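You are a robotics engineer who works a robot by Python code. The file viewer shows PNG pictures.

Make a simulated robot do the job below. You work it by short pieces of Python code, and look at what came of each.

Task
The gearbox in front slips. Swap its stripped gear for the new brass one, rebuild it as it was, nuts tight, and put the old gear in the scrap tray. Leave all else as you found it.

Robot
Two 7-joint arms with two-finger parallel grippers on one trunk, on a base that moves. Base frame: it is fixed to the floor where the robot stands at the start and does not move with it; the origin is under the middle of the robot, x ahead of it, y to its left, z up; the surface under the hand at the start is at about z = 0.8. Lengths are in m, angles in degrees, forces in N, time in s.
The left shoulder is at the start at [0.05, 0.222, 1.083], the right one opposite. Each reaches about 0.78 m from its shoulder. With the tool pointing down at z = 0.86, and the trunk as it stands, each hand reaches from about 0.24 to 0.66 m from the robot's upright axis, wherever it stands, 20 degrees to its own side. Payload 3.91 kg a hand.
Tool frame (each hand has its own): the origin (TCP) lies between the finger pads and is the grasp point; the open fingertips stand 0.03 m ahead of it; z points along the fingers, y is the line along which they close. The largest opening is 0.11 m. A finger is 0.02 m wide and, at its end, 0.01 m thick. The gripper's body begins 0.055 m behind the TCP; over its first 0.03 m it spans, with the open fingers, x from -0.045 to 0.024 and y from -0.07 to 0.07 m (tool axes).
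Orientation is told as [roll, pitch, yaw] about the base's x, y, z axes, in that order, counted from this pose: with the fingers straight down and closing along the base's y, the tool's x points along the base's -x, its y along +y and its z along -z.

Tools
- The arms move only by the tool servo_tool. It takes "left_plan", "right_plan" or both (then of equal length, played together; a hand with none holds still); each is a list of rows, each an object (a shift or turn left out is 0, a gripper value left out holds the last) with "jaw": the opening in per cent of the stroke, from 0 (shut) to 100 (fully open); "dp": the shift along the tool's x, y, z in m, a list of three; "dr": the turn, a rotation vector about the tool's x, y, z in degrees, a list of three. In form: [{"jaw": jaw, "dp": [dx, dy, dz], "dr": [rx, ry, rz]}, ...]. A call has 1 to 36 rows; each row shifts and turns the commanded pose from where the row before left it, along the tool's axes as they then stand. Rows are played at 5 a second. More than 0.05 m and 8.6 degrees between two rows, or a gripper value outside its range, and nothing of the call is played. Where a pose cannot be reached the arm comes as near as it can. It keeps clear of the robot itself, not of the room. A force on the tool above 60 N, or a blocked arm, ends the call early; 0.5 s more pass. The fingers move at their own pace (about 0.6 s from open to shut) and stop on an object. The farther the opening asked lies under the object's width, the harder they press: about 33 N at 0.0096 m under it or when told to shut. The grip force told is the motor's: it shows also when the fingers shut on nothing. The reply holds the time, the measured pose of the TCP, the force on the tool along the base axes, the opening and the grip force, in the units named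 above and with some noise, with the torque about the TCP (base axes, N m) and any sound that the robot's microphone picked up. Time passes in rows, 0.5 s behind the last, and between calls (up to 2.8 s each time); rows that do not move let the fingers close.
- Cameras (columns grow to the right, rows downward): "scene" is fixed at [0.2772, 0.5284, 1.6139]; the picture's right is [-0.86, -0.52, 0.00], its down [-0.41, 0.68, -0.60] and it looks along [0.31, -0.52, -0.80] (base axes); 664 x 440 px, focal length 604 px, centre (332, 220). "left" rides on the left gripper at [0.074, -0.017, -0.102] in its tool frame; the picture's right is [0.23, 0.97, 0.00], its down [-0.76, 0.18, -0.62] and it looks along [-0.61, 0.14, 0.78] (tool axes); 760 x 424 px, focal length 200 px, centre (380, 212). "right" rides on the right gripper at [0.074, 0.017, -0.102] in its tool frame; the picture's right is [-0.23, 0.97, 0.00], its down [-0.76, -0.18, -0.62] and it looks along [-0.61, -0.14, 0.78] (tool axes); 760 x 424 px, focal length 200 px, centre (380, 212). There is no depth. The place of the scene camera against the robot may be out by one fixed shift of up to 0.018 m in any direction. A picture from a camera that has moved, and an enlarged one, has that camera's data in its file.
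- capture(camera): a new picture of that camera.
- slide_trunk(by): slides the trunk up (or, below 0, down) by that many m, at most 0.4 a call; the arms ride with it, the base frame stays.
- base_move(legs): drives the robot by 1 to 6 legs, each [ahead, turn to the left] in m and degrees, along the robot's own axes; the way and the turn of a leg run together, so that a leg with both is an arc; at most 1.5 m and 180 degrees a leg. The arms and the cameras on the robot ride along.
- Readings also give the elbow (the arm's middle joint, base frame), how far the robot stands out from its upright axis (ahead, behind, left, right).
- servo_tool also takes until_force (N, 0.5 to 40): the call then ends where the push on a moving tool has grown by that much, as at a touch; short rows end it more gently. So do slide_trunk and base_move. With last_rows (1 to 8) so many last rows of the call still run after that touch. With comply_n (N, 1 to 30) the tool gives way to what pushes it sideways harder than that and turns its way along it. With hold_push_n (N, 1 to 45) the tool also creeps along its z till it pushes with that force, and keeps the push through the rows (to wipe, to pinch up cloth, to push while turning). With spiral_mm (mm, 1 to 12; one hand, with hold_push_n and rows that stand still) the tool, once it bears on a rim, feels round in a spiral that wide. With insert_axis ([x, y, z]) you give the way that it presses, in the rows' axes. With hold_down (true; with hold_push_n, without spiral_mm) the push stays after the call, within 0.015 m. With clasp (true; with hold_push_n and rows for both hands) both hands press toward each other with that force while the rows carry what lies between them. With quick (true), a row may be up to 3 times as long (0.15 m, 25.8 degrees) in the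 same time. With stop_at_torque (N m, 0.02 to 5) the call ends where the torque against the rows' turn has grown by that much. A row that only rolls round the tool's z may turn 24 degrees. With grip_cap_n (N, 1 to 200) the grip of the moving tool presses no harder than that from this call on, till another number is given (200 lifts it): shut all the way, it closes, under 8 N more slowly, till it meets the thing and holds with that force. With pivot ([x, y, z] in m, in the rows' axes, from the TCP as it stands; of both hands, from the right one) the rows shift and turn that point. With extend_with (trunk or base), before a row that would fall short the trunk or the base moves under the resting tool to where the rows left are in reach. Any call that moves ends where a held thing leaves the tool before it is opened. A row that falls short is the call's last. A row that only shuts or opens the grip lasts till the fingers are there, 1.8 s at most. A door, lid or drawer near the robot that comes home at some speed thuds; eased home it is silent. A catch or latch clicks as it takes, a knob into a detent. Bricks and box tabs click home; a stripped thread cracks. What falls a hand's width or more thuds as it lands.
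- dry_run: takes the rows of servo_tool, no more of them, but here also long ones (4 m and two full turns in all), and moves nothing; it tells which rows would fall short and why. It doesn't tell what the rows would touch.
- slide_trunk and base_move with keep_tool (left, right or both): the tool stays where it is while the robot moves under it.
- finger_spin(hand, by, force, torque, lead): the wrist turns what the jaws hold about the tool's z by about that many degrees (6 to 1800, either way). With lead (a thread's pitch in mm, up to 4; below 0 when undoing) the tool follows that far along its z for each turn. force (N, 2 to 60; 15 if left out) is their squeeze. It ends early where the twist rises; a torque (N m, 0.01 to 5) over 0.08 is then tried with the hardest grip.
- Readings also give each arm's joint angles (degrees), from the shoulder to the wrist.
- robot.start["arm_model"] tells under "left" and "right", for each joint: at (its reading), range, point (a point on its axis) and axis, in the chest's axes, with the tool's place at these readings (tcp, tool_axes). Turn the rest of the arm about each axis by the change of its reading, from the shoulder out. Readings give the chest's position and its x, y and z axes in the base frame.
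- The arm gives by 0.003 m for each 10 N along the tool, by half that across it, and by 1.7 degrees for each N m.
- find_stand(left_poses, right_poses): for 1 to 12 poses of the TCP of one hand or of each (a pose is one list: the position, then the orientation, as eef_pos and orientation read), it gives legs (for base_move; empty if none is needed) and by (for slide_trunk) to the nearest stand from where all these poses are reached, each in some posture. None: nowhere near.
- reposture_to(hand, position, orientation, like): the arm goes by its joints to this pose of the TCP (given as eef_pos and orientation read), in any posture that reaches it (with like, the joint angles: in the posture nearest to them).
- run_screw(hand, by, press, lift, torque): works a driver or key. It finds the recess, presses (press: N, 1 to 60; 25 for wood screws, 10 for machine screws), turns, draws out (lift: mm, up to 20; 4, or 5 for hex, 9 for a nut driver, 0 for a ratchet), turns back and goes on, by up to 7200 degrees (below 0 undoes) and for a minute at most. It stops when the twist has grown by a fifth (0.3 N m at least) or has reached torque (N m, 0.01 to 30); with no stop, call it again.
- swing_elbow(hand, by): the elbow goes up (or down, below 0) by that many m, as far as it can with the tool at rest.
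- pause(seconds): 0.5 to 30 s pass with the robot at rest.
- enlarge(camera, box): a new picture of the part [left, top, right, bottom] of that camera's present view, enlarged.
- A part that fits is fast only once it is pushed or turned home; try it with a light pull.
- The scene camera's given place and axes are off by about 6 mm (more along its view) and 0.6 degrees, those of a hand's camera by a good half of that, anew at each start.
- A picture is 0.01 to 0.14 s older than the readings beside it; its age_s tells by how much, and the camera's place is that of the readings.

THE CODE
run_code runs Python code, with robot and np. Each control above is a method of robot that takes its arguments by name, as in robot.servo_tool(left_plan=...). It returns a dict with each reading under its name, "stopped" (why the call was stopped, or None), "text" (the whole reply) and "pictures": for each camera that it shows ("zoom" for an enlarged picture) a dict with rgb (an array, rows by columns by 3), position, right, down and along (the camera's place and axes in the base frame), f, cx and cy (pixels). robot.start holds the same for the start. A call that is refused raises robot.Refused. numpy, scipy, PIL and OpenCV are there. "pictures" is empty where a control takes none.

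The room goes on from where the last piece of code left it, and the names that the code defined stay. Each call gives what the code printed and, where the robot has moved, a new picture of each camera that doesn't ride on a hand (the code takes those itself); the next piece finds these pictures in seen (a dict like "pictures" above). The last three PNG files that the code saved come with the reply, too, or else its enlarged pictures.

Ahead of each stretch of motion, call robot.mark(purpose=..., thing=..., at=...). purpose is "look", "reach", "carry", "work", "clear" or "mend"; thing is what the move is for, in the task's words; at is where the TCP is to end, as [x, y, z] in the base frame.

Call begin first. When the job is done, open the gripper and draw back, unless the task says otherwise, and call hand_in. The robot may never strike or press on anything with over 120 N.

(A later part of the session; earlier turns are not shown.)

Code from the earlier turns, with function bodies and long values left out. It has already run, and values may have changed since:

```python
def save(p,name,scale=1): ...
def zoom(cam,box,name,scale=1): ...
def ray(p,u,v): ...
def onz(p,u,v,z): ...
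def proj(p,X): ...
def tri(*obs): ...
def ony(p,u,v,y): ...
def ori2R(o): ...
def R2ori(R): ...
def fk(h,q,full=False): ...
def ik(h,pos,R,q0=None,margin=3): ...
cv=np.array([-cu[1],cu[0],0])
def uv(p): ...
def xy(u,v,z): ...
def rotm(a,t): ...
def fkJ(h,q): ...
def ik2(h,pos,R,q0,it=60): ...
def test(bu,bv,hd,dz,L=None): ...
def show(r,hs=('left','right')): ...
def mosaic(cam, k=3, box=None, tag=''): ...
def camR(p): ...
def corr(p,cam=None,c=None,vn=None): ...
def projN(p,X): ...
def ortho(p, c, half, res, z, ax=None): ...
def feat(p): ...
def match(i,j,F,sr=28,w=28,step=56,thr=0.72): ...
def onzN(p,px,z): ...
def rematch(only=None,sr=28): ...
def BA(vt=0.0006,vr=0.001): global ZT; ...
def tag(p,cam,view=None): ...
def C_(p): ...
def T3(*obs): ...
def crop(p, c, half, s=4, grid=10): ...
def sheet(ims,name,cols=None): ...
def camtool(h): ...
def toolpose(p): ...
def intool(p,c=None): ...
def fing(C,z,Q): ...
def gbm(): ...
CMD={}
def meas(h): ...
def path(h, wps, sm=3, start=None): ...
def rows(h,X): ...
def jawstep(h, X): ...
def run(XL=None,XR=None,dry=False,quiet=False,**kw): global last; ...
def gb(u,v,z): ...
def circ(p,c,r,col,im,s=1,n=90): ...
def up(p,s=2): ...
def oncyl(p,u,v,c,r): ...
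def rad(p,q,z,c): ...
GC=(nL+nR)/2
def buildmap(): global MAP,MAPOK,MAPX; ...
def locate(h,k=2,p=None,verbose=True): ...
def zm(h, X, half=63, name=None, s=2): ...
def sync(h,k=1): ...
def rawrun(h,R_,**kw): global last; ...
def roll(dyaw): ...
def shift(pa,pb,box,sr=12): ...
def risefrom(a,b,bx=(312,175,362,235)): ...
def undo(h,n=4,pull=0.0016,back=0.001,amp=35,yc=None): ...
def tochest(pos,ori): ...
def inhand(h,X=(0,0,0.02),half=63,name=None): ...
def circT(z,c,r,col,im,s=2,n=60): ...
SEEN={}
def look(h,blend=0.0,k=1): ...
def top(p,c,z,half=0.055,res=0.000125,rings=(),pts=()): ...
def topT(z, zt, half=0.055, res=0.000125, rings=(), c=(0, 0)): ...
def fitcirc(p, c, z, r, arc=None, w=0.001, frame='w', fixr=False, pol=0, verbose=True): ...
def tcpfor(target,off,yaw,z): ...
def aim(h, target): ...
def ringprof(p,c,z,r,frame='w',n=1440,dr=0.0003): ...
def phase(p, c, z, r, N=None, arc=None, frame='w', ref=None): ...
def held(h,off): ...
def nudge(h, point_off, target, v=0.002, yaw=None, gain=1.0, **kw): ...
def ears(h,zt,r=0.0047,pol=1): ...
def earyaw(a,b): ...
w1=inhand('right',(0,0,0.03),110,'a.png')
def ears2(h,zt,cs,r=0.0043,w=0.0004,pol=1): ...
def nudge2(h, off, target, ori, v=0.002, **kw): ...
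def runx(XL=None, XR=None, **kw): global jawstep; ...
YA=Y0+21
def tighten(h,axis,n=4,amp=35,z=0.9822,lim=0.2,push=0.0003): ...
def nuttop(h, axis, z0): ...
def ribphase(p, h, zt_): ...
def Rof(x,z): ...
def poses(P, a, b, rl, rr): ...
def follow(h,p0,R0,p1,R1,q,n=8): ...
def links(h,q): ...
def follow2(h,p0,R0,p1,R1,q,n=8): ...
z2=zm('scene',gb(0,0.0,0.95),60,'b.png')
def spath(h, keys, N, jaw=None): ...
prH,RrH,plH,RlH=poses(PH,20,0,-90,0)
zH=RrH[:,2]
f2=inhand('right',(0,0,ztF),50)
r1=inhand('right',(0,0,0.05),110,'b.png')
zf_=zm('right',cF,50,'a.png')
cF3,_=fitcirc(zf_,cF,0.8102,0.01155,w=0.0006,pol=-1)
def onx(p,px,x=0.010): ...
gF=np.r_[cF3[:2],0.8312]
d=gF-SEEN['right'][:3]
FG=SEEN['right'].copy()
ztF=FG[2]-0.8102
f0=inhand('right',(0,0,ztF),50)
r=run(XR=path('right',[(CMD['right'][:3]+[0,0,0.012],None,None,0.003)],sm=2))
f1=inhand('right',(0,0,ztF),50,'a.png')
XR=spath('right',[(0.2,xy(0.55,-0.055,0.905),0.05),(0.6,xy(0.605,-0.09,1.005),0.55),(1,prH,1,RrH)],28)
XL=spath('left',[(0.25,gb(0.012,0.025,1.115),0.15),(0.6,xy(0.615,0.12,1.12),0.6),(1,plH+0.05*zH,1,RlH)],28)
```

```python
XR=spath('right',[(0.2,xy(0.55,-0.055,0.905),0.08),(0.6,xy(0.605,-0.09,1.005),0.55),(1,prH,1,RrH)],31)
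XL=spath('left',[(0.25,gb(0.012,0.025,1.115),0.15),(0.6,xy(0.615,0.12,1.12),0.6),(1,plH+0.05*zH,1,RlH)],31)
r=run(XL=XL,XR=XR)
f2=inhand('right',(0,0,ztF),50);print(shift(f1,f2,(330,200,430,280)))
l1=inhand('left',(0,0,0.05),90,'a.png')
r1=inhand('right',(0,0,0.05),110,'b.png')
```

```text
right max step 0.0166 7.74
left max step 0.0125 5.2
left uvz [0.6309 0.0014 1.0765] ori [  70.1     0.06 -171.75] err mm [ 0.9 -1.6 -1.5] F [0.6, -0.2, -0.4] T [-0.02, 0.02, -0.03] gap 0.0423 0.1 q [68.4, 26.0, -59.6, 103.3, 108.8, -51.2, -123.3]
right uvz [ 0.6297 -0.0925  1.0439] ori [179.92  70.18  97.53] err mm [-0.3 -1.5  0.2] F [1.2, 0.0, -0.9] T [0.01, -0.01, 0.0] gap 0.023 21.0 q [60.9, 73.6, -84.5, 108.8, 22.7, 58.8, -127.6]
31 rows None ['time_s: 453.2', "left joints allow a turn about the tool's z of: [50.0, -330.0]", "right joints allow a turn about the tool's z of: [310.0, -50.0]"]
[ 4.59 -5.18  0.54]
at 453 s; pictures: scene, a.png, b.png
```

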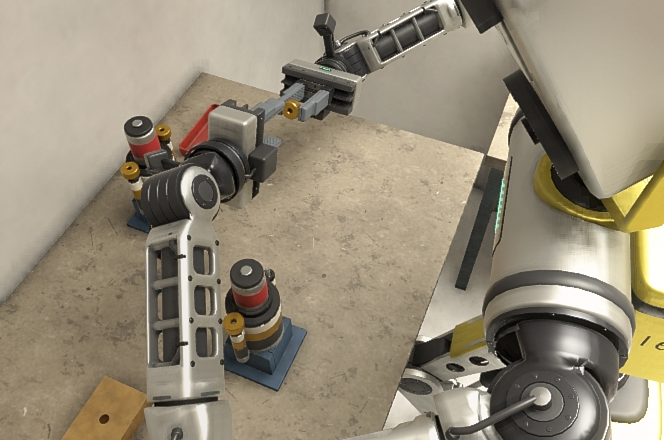

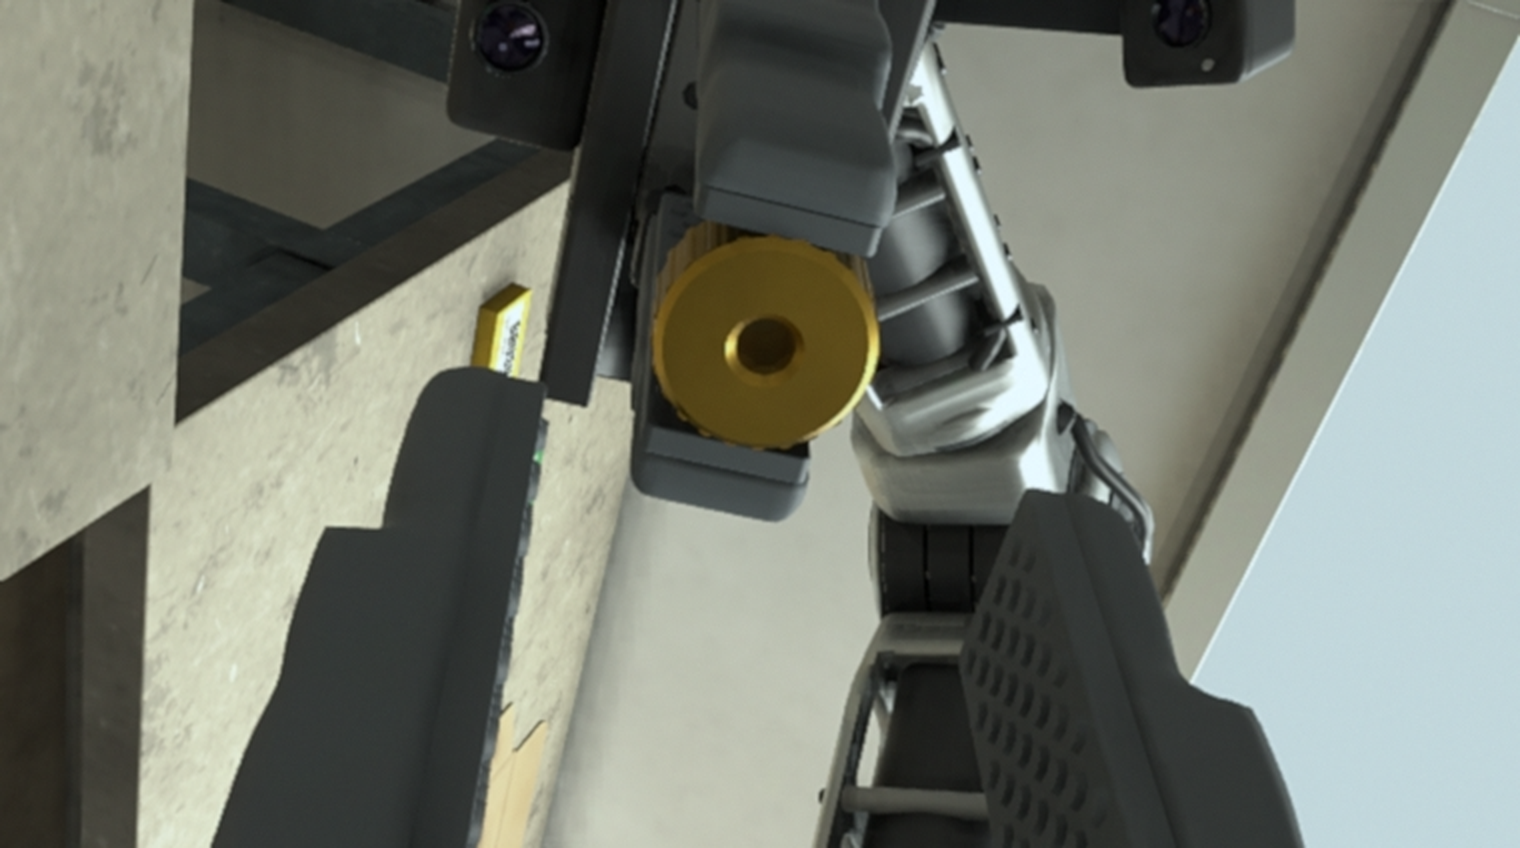

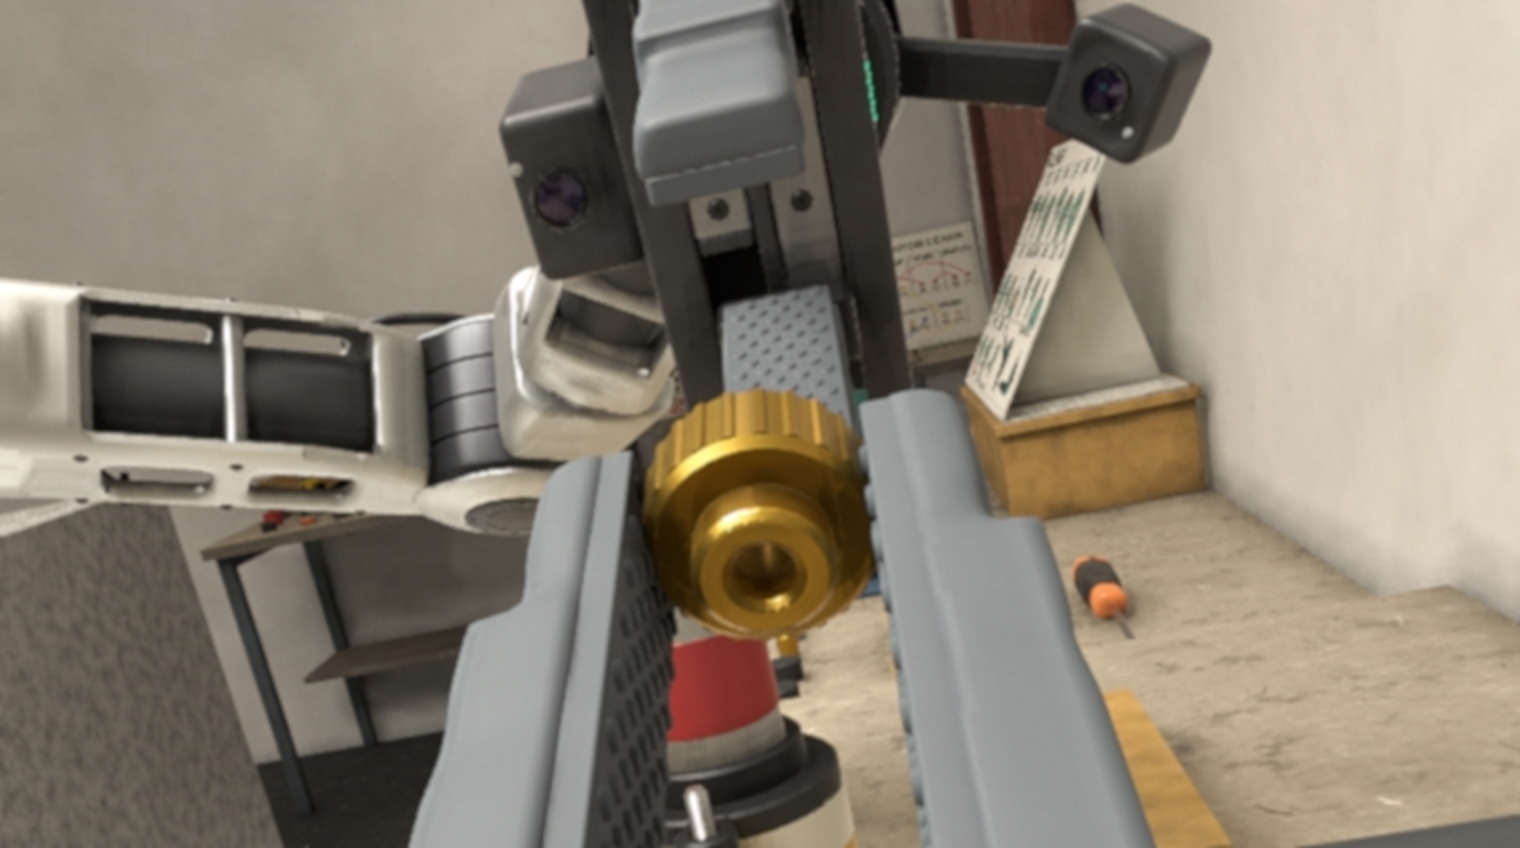

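```python
def nutin(h,z0,c0=(0,0),name='a.png'):
    n_=inhand(h,(c0[0],c0[1],z0),45,name);o=intool(n_)['position']
    c_,r_=fitcirc(n_,c0,z0,0.0044,w=0.0025,frame='t',pol=0);c_,r_=fitcirc(n_,c_,z0,0.0044,w=0.0005,frame='t',pol=0)
    c2_,r2_=fitcirc(n_,c_,z0,0.01147*r_/0.004385,w=0.0004,frame='t',pol=0)
    topT(n_,z0,0.02,0.00005,rings=((r2_,c2_[0],c2_[1]),(r_,c_[0],c_[1]))).save('e.png')
    P1=o+(c_-o)*0.004385/r_;P2=o+(c_-o)*0.01147/r2_;print('by hole',P1*1e3,'by rim',P2*1e3);return P2
pl,pr=meas('left'),meas('right');Rl_,Rr_=ori2R(pl[3:]),ori2R(pr[3:])
print('kin',Rl_.T@(pr[:3]+Rr_@np.array([0,0,ztF+0.011])-pl[:3])*1e3);print(np.round(Rl_.T@Rr_,4))
o,d=ray(intool(l1),765/2,350/2);P=o+d*(0.065-o[2])/d[2];print(P)
Pn=nutin('left',0.065,P[:2])
# the left fingertip as the right camera sees it
a_=onx(r1,(652,205),0.0212);b_=onx(r1,(802,172),0.0212);print(a_,b_)
```

```text
kin [-1.6039  1.2378 65.9985]
[[-0.0033  0.9999  0.0108]
 [ 1.      0.0033 -0.0014]
 [-0.0014  0.0108 -0.9999]]
[0.0011 0.0006 0.065 ]
circle [ 1.42  0.59 65.  ] r 3.21 inl 0.89
circle [ 0.99  0.7  65.  ] r 4.22 inl 0.91
circle [ 0.98  0.7  65.  ] r 11.01 inl 0.92
by hole [-1.992   1.6201 71.6336] by rim [-2.1188  1.6591 71.9152]
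[21.2  -9.03 73.06] [21.2  10.12 72.31]
at 453 s; pictures: a.png, e.png
```

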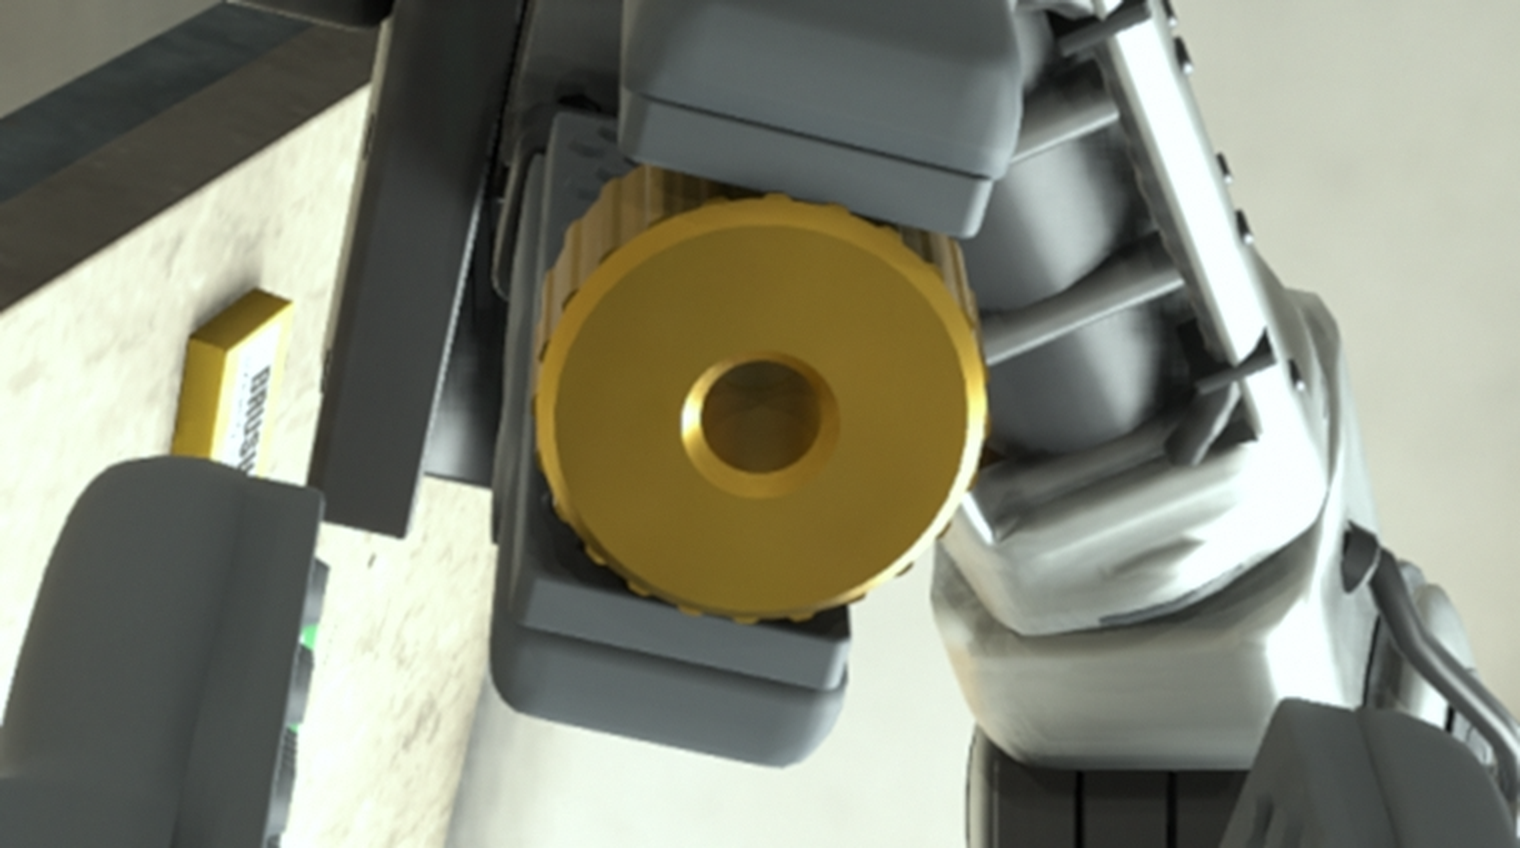

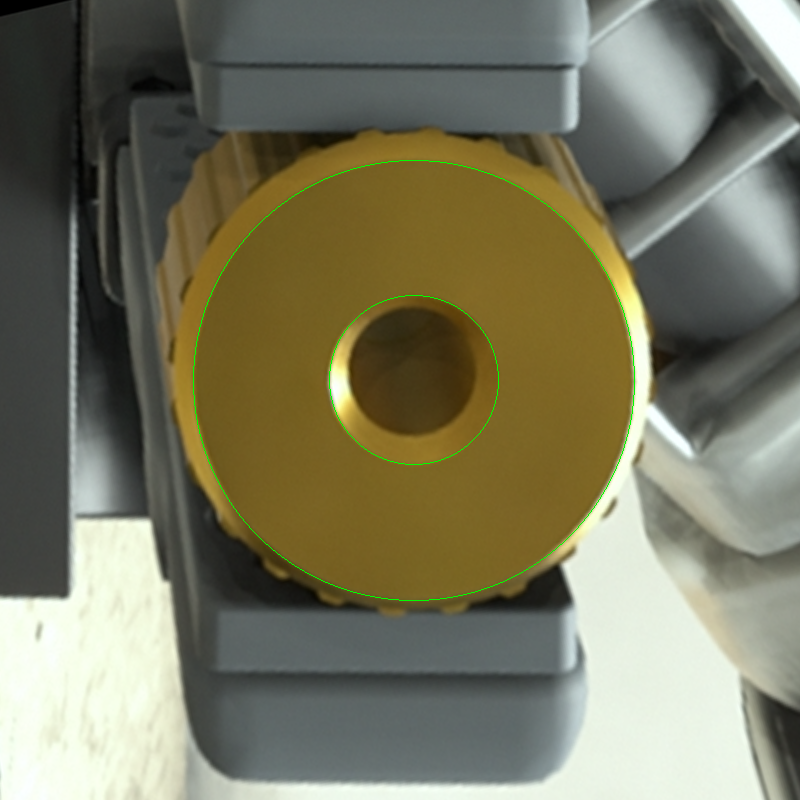

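```python
robot.mark(purpose='mend',thing='fallen nut, turned over from hand to hand',at=[float(x) for x in plH])
d=Pn-np.array([0,0.00035,0.037]);n=5
R_=[{'dp':[float(x) for x in d/n],'dr':[0,-0.5/n,0]} for _ in range(n)]
r=rawrun('left',R_);assert not r['stopped']
pl,pr=meas('left'),meas('right');Rl_,Rr_=ori2R(pl[3:]),ori2R(pr[3:]);print(np.round(Rl_.T@Rr_,4))
Pn=nutin('left',0.037,(0,0.0003))
r1=inhand('right',(0,0,0.035),90,'b.png')
```

```text
left 5 rows None F [1.0, -0.6, -0.7] mean None T [-0.01, 0.03, -0.02] gap 0.0423 0.1 ori [69.6, -0.3, -172.5] ['time_s: 454.6']
[[-0.0018  1.     -0.0008]
 [ 0.9999  0.0018 -0.0105]
 [-0.0105 -0.0008 -0.9999]]
circle [ 0.48 -0.17 37.  ] r 3.36 inl 0.91
circle [-0.08 -0.02 37.  ] r 4.4 inl 0.89
circle [-0.08 -0.02 37.  ] r 11.5 inl 0.88
by hole [ 0.2023 -0.1051 36.483 ] by rim [ 0.1158 -0.0797 36.6409]
at 455 s; pictures: scene, a.png, e.png, b.png
```

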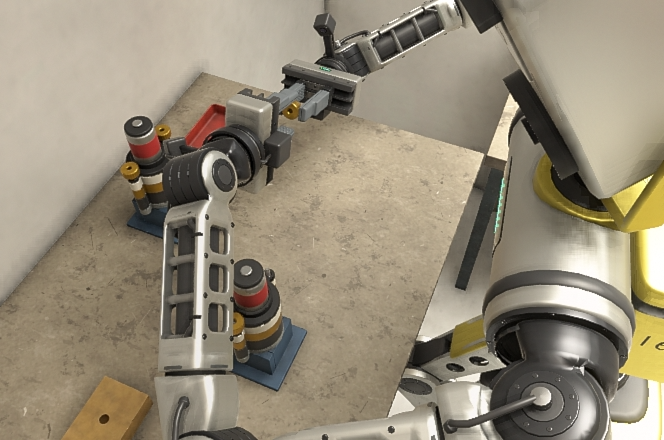

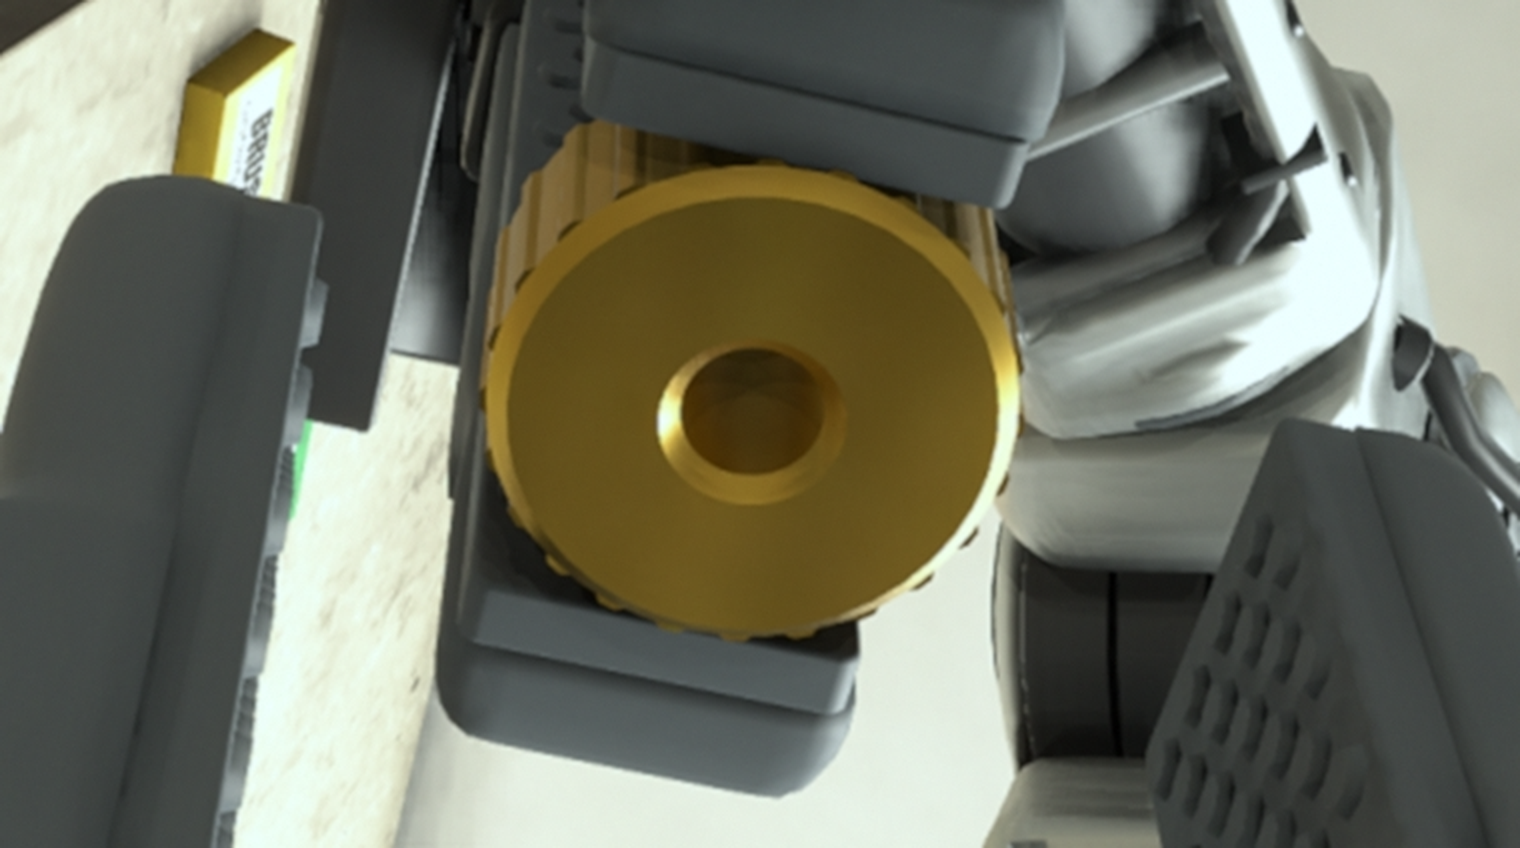

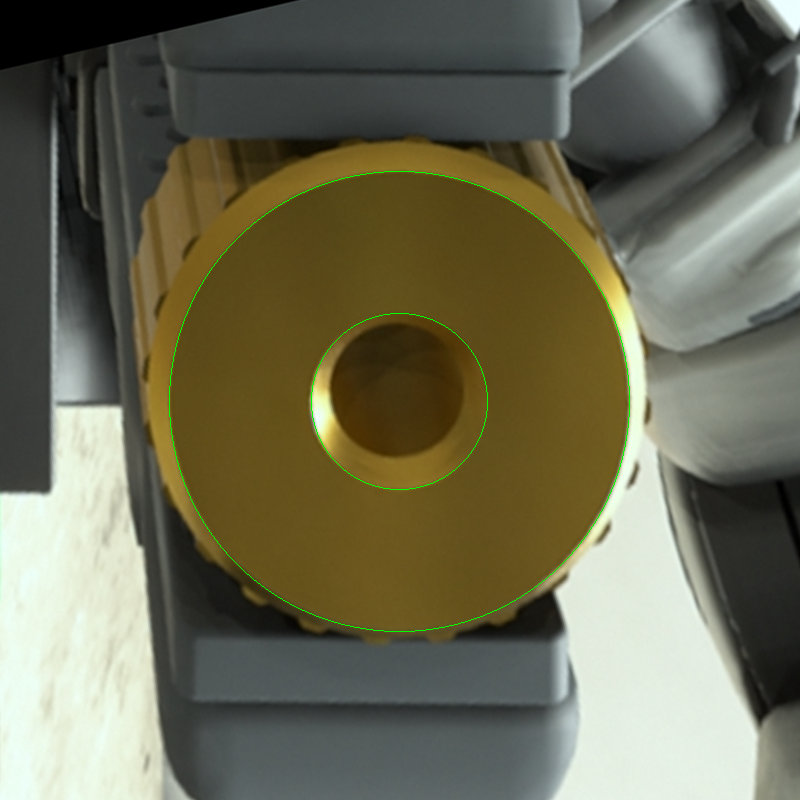

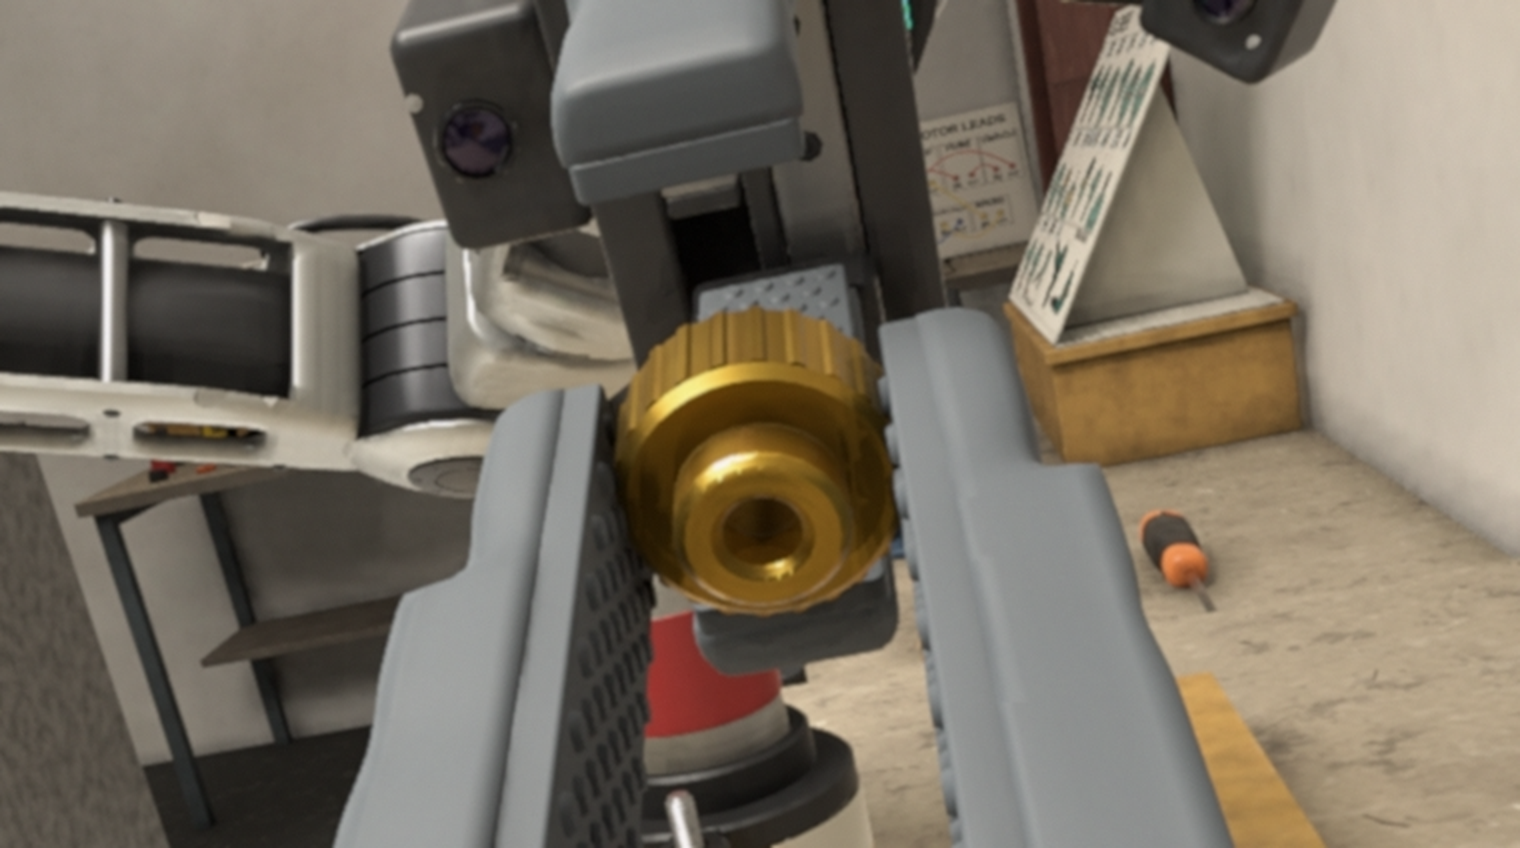

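```python
d=Pn-np.array([0,0.00035,0.0168]);n=4
R_=[{'dp':[float(x) for x in d/n],'dr':[-0.35/n,0,0]} for _ in range(n)]
r=rawrun('left',R_,until_force=4);assert not r['stopped']
pl,pr=meas('left'),meas('right');Rl_,Rr_=ori2R(pl[3:]),ori2R(pr[3:]);print(np.round(Rl_.T@Rr_,4))
Pn=nutin('left',0.0168,(0,0.0003))
r1=inhand('right',(0,0,0.025),90,'b.png')
```

```text
left 4 rows None F [-0.4, 0.5, -0.4] mean None T [-0.01, 0.03, -0.02] gap 0.0423 0.0 ori [70.3, -0.4, -172.4] ['time_s: 455.9']
[[-0.0062  1.     -0.0035]
 [ 1.      0.0062  0.004 ]
 [ 0.004  -0.0035 -1.    ]]
circle [ 0.95  0.94 16.8 ] r 3.33 inl 0.94
circle [ 0.32  1.13 16.8 ] r 4.38 inl 0.84
circle [ 0.28  1.14 16.8 ] r 11.46 inl 0.72
by hole [ 0.2616  1.1463 16.8872] by rim [ 0.2315  1.1556 16.9343]
at 456 s; pictures: scene, a.png, e.png, b.png
```

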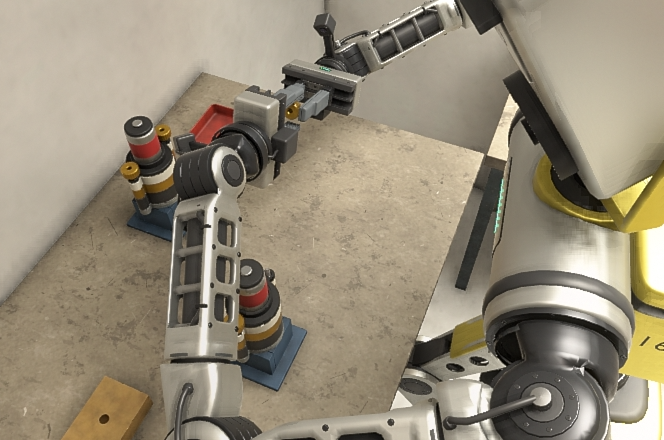

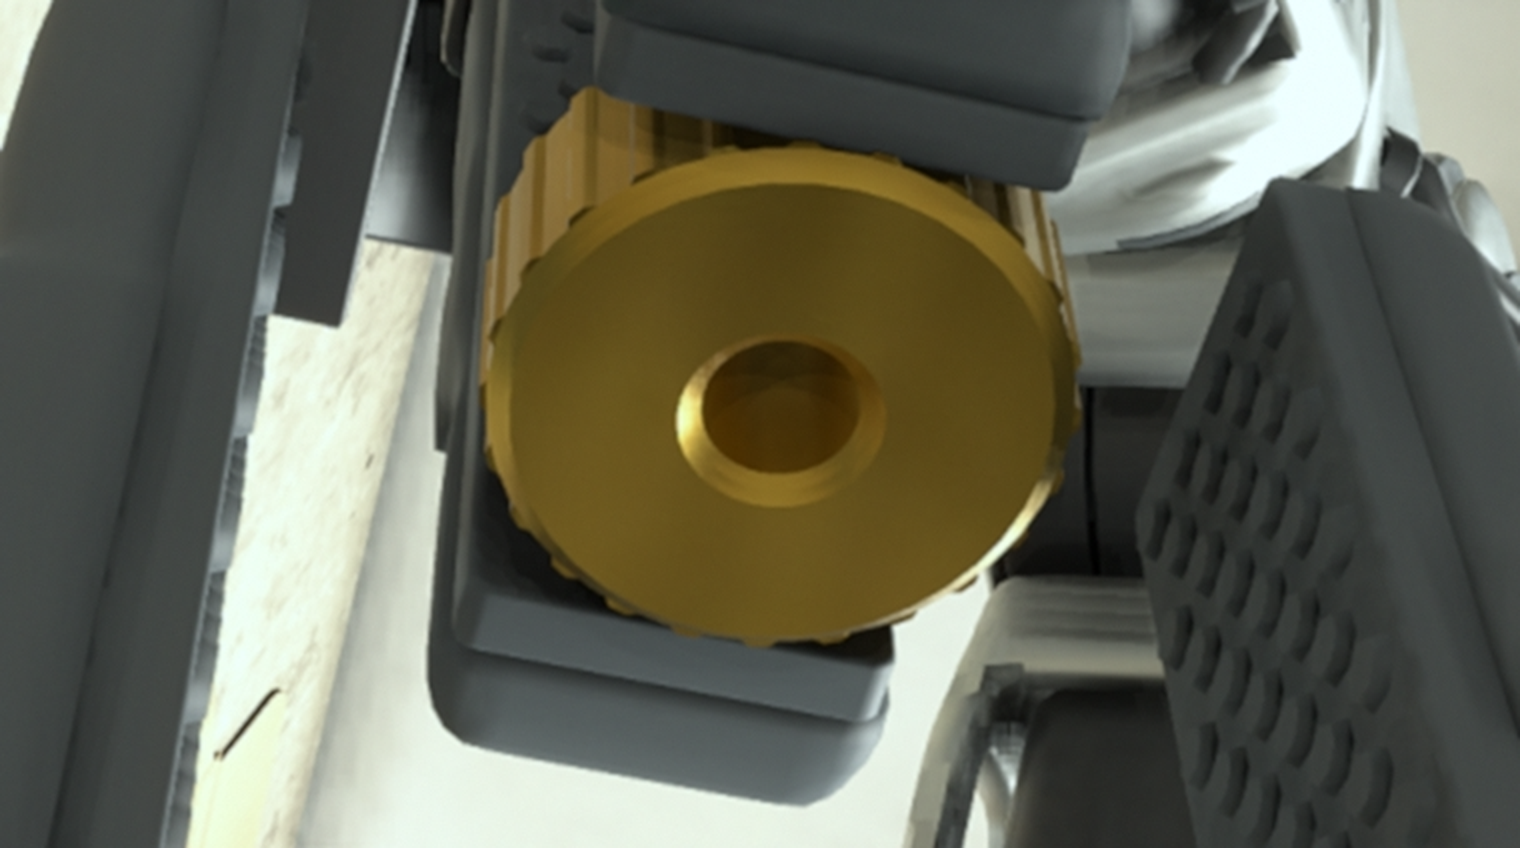

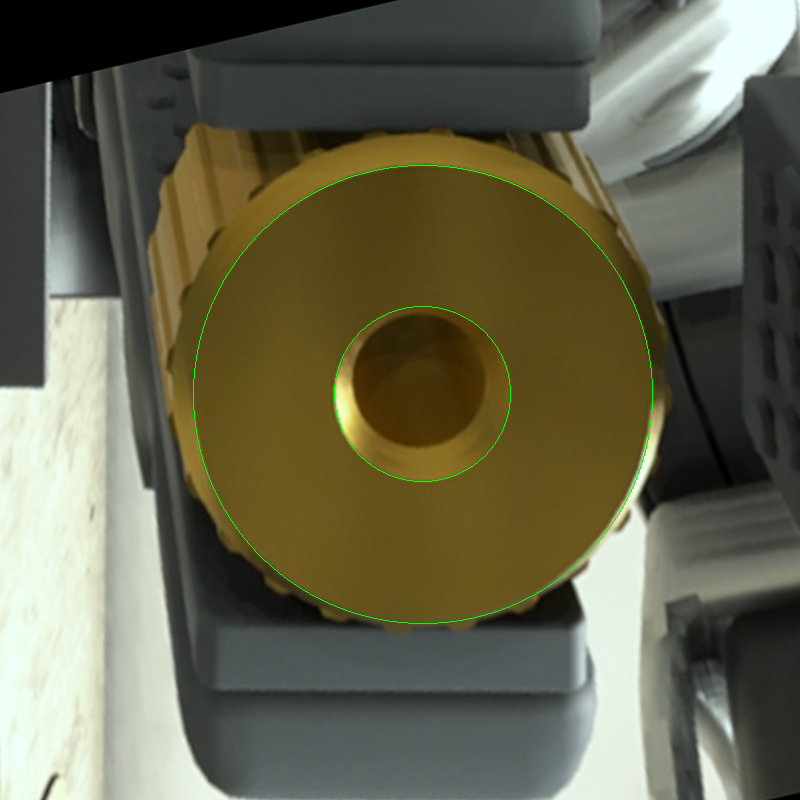

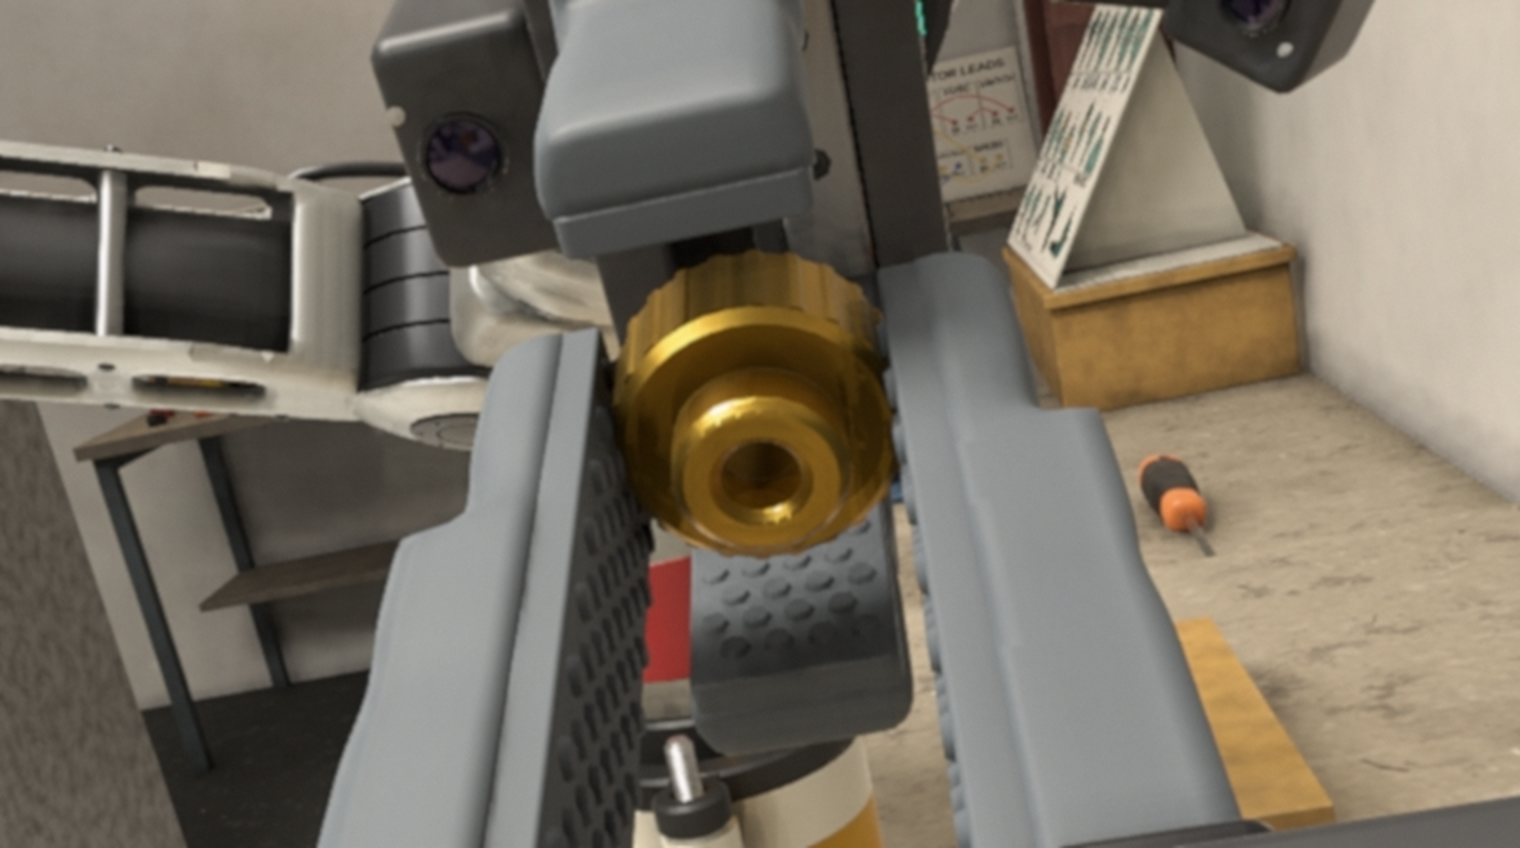

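```python
r=rawrun('left',[{'dp':[0.0002,0.0006,0]},{'jaw':12},{}]);assert not r['stopped']
print(r['right_force'],r['right_finger_gap'])
assert 0.022<r['left_finger_gap']<0.0248 and r['left_finger_force']>25
r=rawrun('right',[{'jaw':40},{},{'dp':[0,0,-0.006]},{'dp':[0,0,-0.012]},{'dp':[0,0,-0.014]}]);assert not r['stopped']
print(r['left_finger_gap'],r['left_finger_force'])
Pn=nutin('left',0.0169,(0,0.0003))
r1=inhand('right',(0,0,0.055),70,'b.png')
```

```text
left 3 rows None F [0.3, 0.9, -0.7] mean [-0.63, 0.24, -0.34] T [0.02, 0.03, 0.02] gap 0.0238 32.6 ori [70.3, -0.4, -172.4] ['time_s: 456.7']
[0.9, 0.3, -1.2] 0.023
right 5 rows None F [0.2, 0.6, -1.0] mean None T [-0.03, -0.01, 0.01] gap 0.0444 0.0 ori [-179.8, 70.3, 97.8] ['time_s: 458.4']
0.0238 32.5
circle [-0.07  0.14 16.9 ] r 3.34 inl 0.87
circle [-0.73  0.34 16.9 ] r 4.37 inl 0.79
circle [-0.72  0.36 16.9 ] r 11.43 inl 0.83
by hole [-0.9091  0.3907 17.18  ] by rim [-0.9749  0.4101 17.2817]
at 458 s; pictures: scene, a.png, e.png, b.png
```

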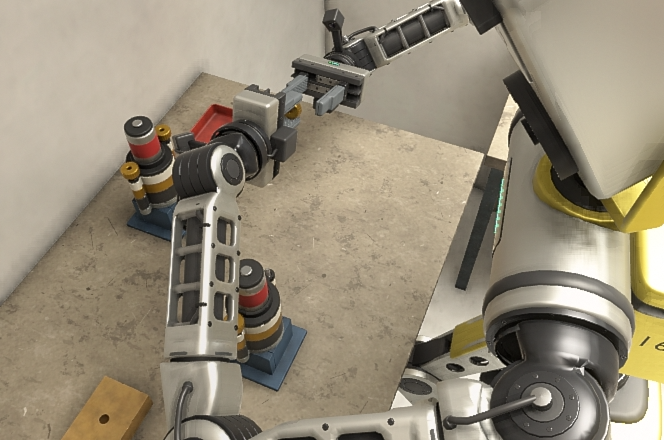

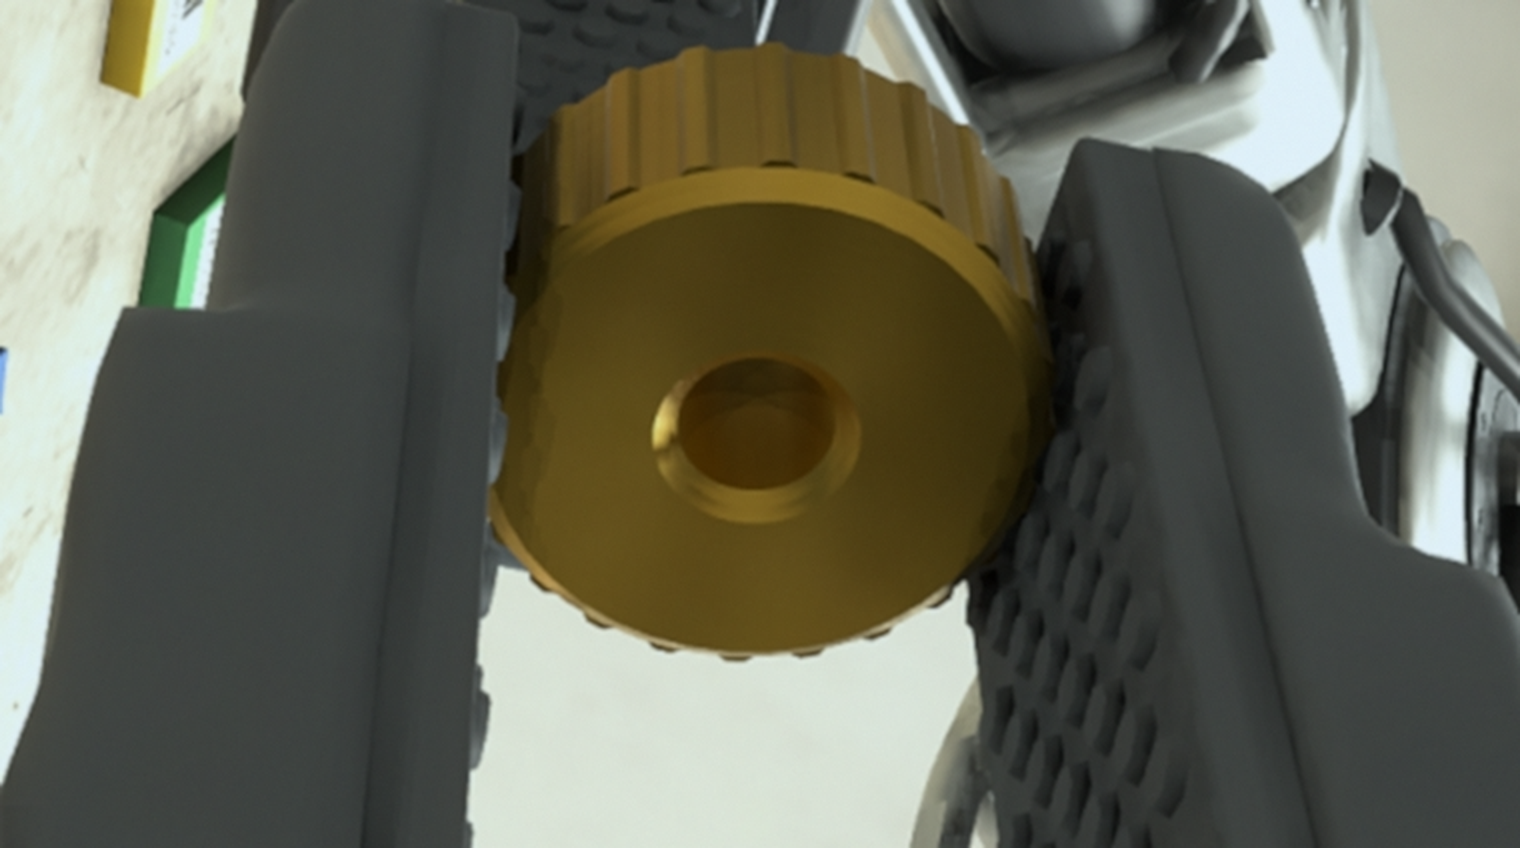

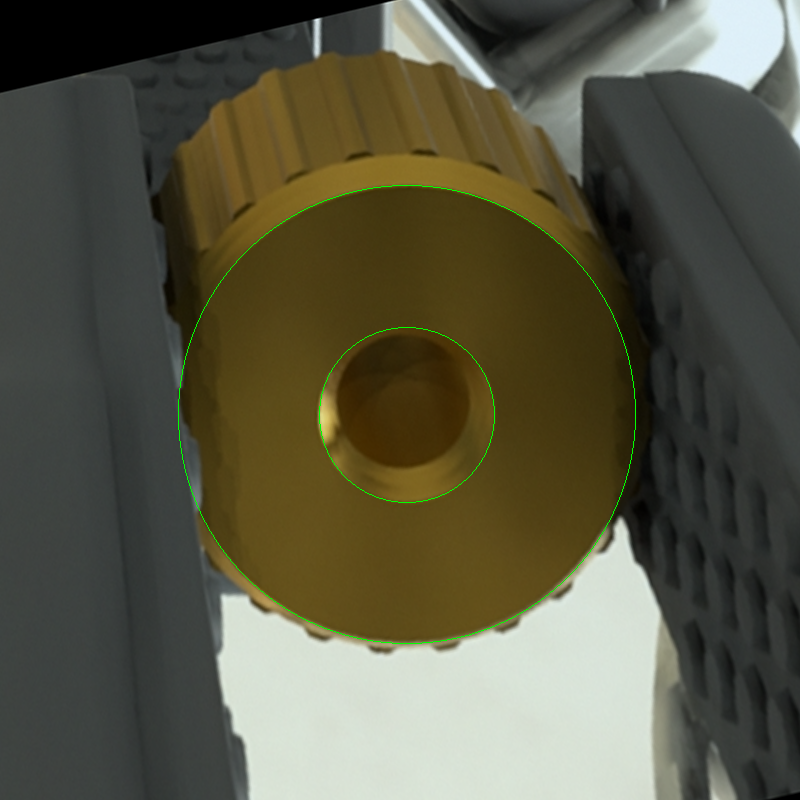

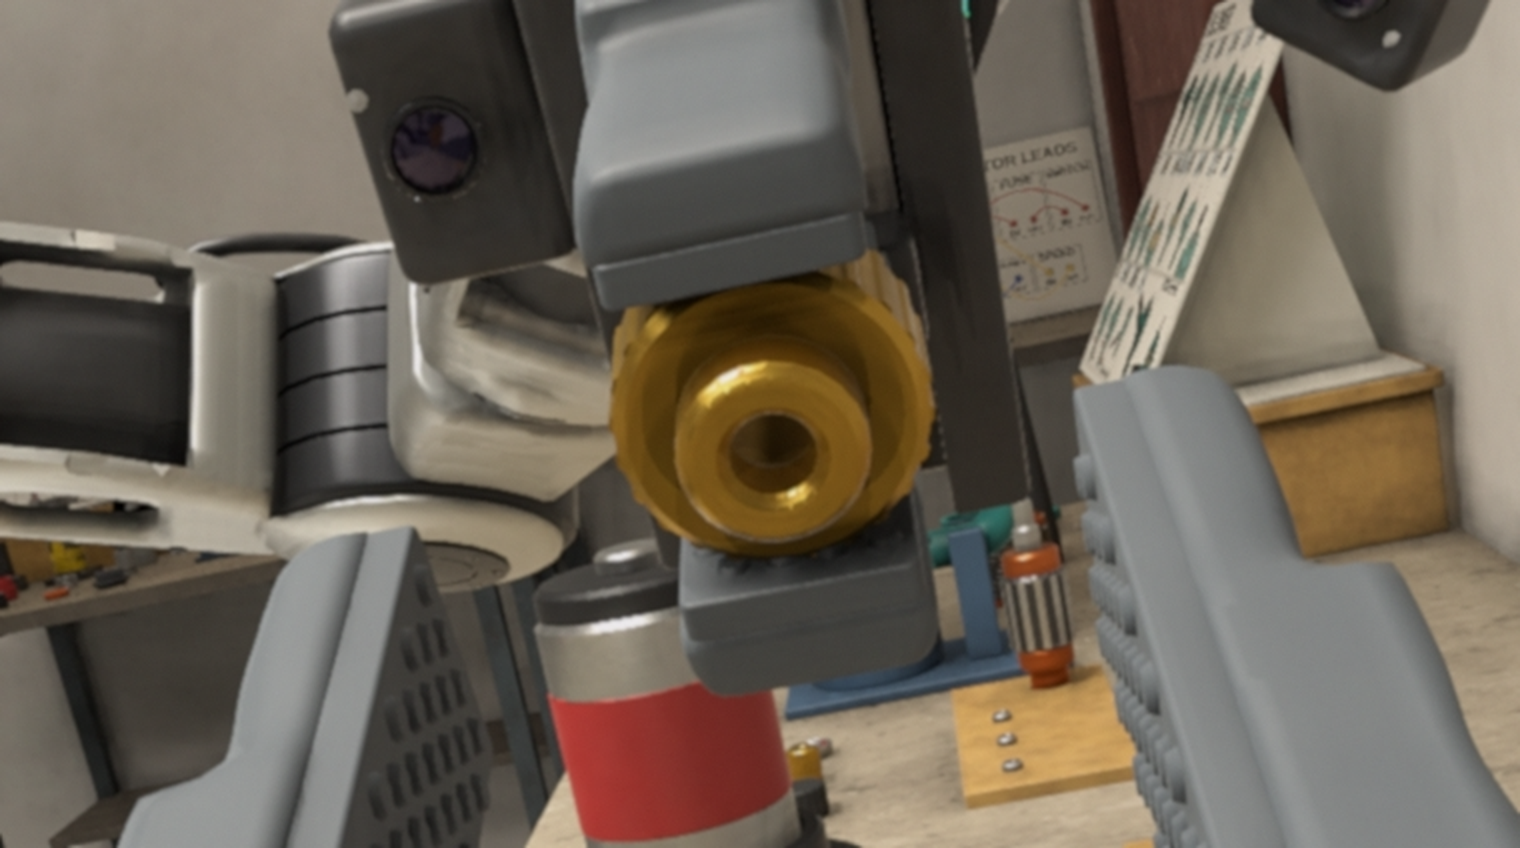

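```python
zs=zm('scene',rodR,30,'a.png')
crs,_=fitcirc(zs,rodR,0.9518,0.002,w=0.0009,pol=-1)
crs2,_=fitcirc(z2,rodR,0.9518,0.002,w=0.0009,pol=-1)
top(zs,crs,0.9518,0.01,0.00003,rings=(0.002,),pts=[rodR]).save('e.png')
ztN=0.01725;offN=np.array([-0.00095,0.0004,ztN+0.0175])
CMD['left']=meas('left');CMD['right']=meas('right')
tR=rodR.copy();tR[2]=0.9518+0.008
RA=ori2R([0,0,YA]);pN=tR-RA@offN
XL=spath('left',[(0.3,xy(0.615,0.01,1.07),0.33),(0.62,xy(0.592,0.085,1.055),0.88),(0.82,pN+[0,0,0.025]-0.003*cv,1),(1,pN,1,RA)],30)
for x in XL[1::2]:print(uv(x[:3]-GC),np.round(x[3:6]))
run(XL=XL,dry=True)
```

```text
circle [ -1.14 -42.88 951.8 ] r 1.95 inl 0.68
circle [ -1.12 -42.84 951.8 ] r 1.93 inl 0.76
left max step 0.0142 13.22
[ 0.0452 -0.2063  1.0616] [  69.   -2. -170.]
[ 0.0438 -0.1998  1.0637] [  68.   -4. -167.]
[ 0.0417 -0.1908  1.0661] [  65.   -7. -162.]
[ 0.0387 -0.1784  1.0683] [  61.  -10. -155.]
[ 0.0345 -0.1622  1.0698] [  54.  -15. -145.]
[ 0.029  -0.1418  1.0696] [  44.  -18. -129.]
[ 0.0212 -0.1163  1.0663] [  27.  -18. -105.]
[ 0.0131 -0.0905  1.0599] [ 12. -12. -82.]
[ 0.0066 -0.0696  1.0509] [  4.  -6. -70.]
[ 0.001 -0.052  1.033] [  1.  -1. -63.]
[-0.0008 -0.0448  1.0183] [ -0.   0. -61.]
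[-0.0008 -0.0433  1.009 ] [ -0.   0. -61.]
[-0.0008 -0.0425  1.0025] [ -0.   0. -61.]
[-0.0008 -0.0422  0.998 ] [ -0.   0. -61.]
[-0.0008 -0.0421  0.9946] [ -0.   0. -61.]
30 rows: every row is in reach
at 458 s; pictures: scene, a.png, e.png
```

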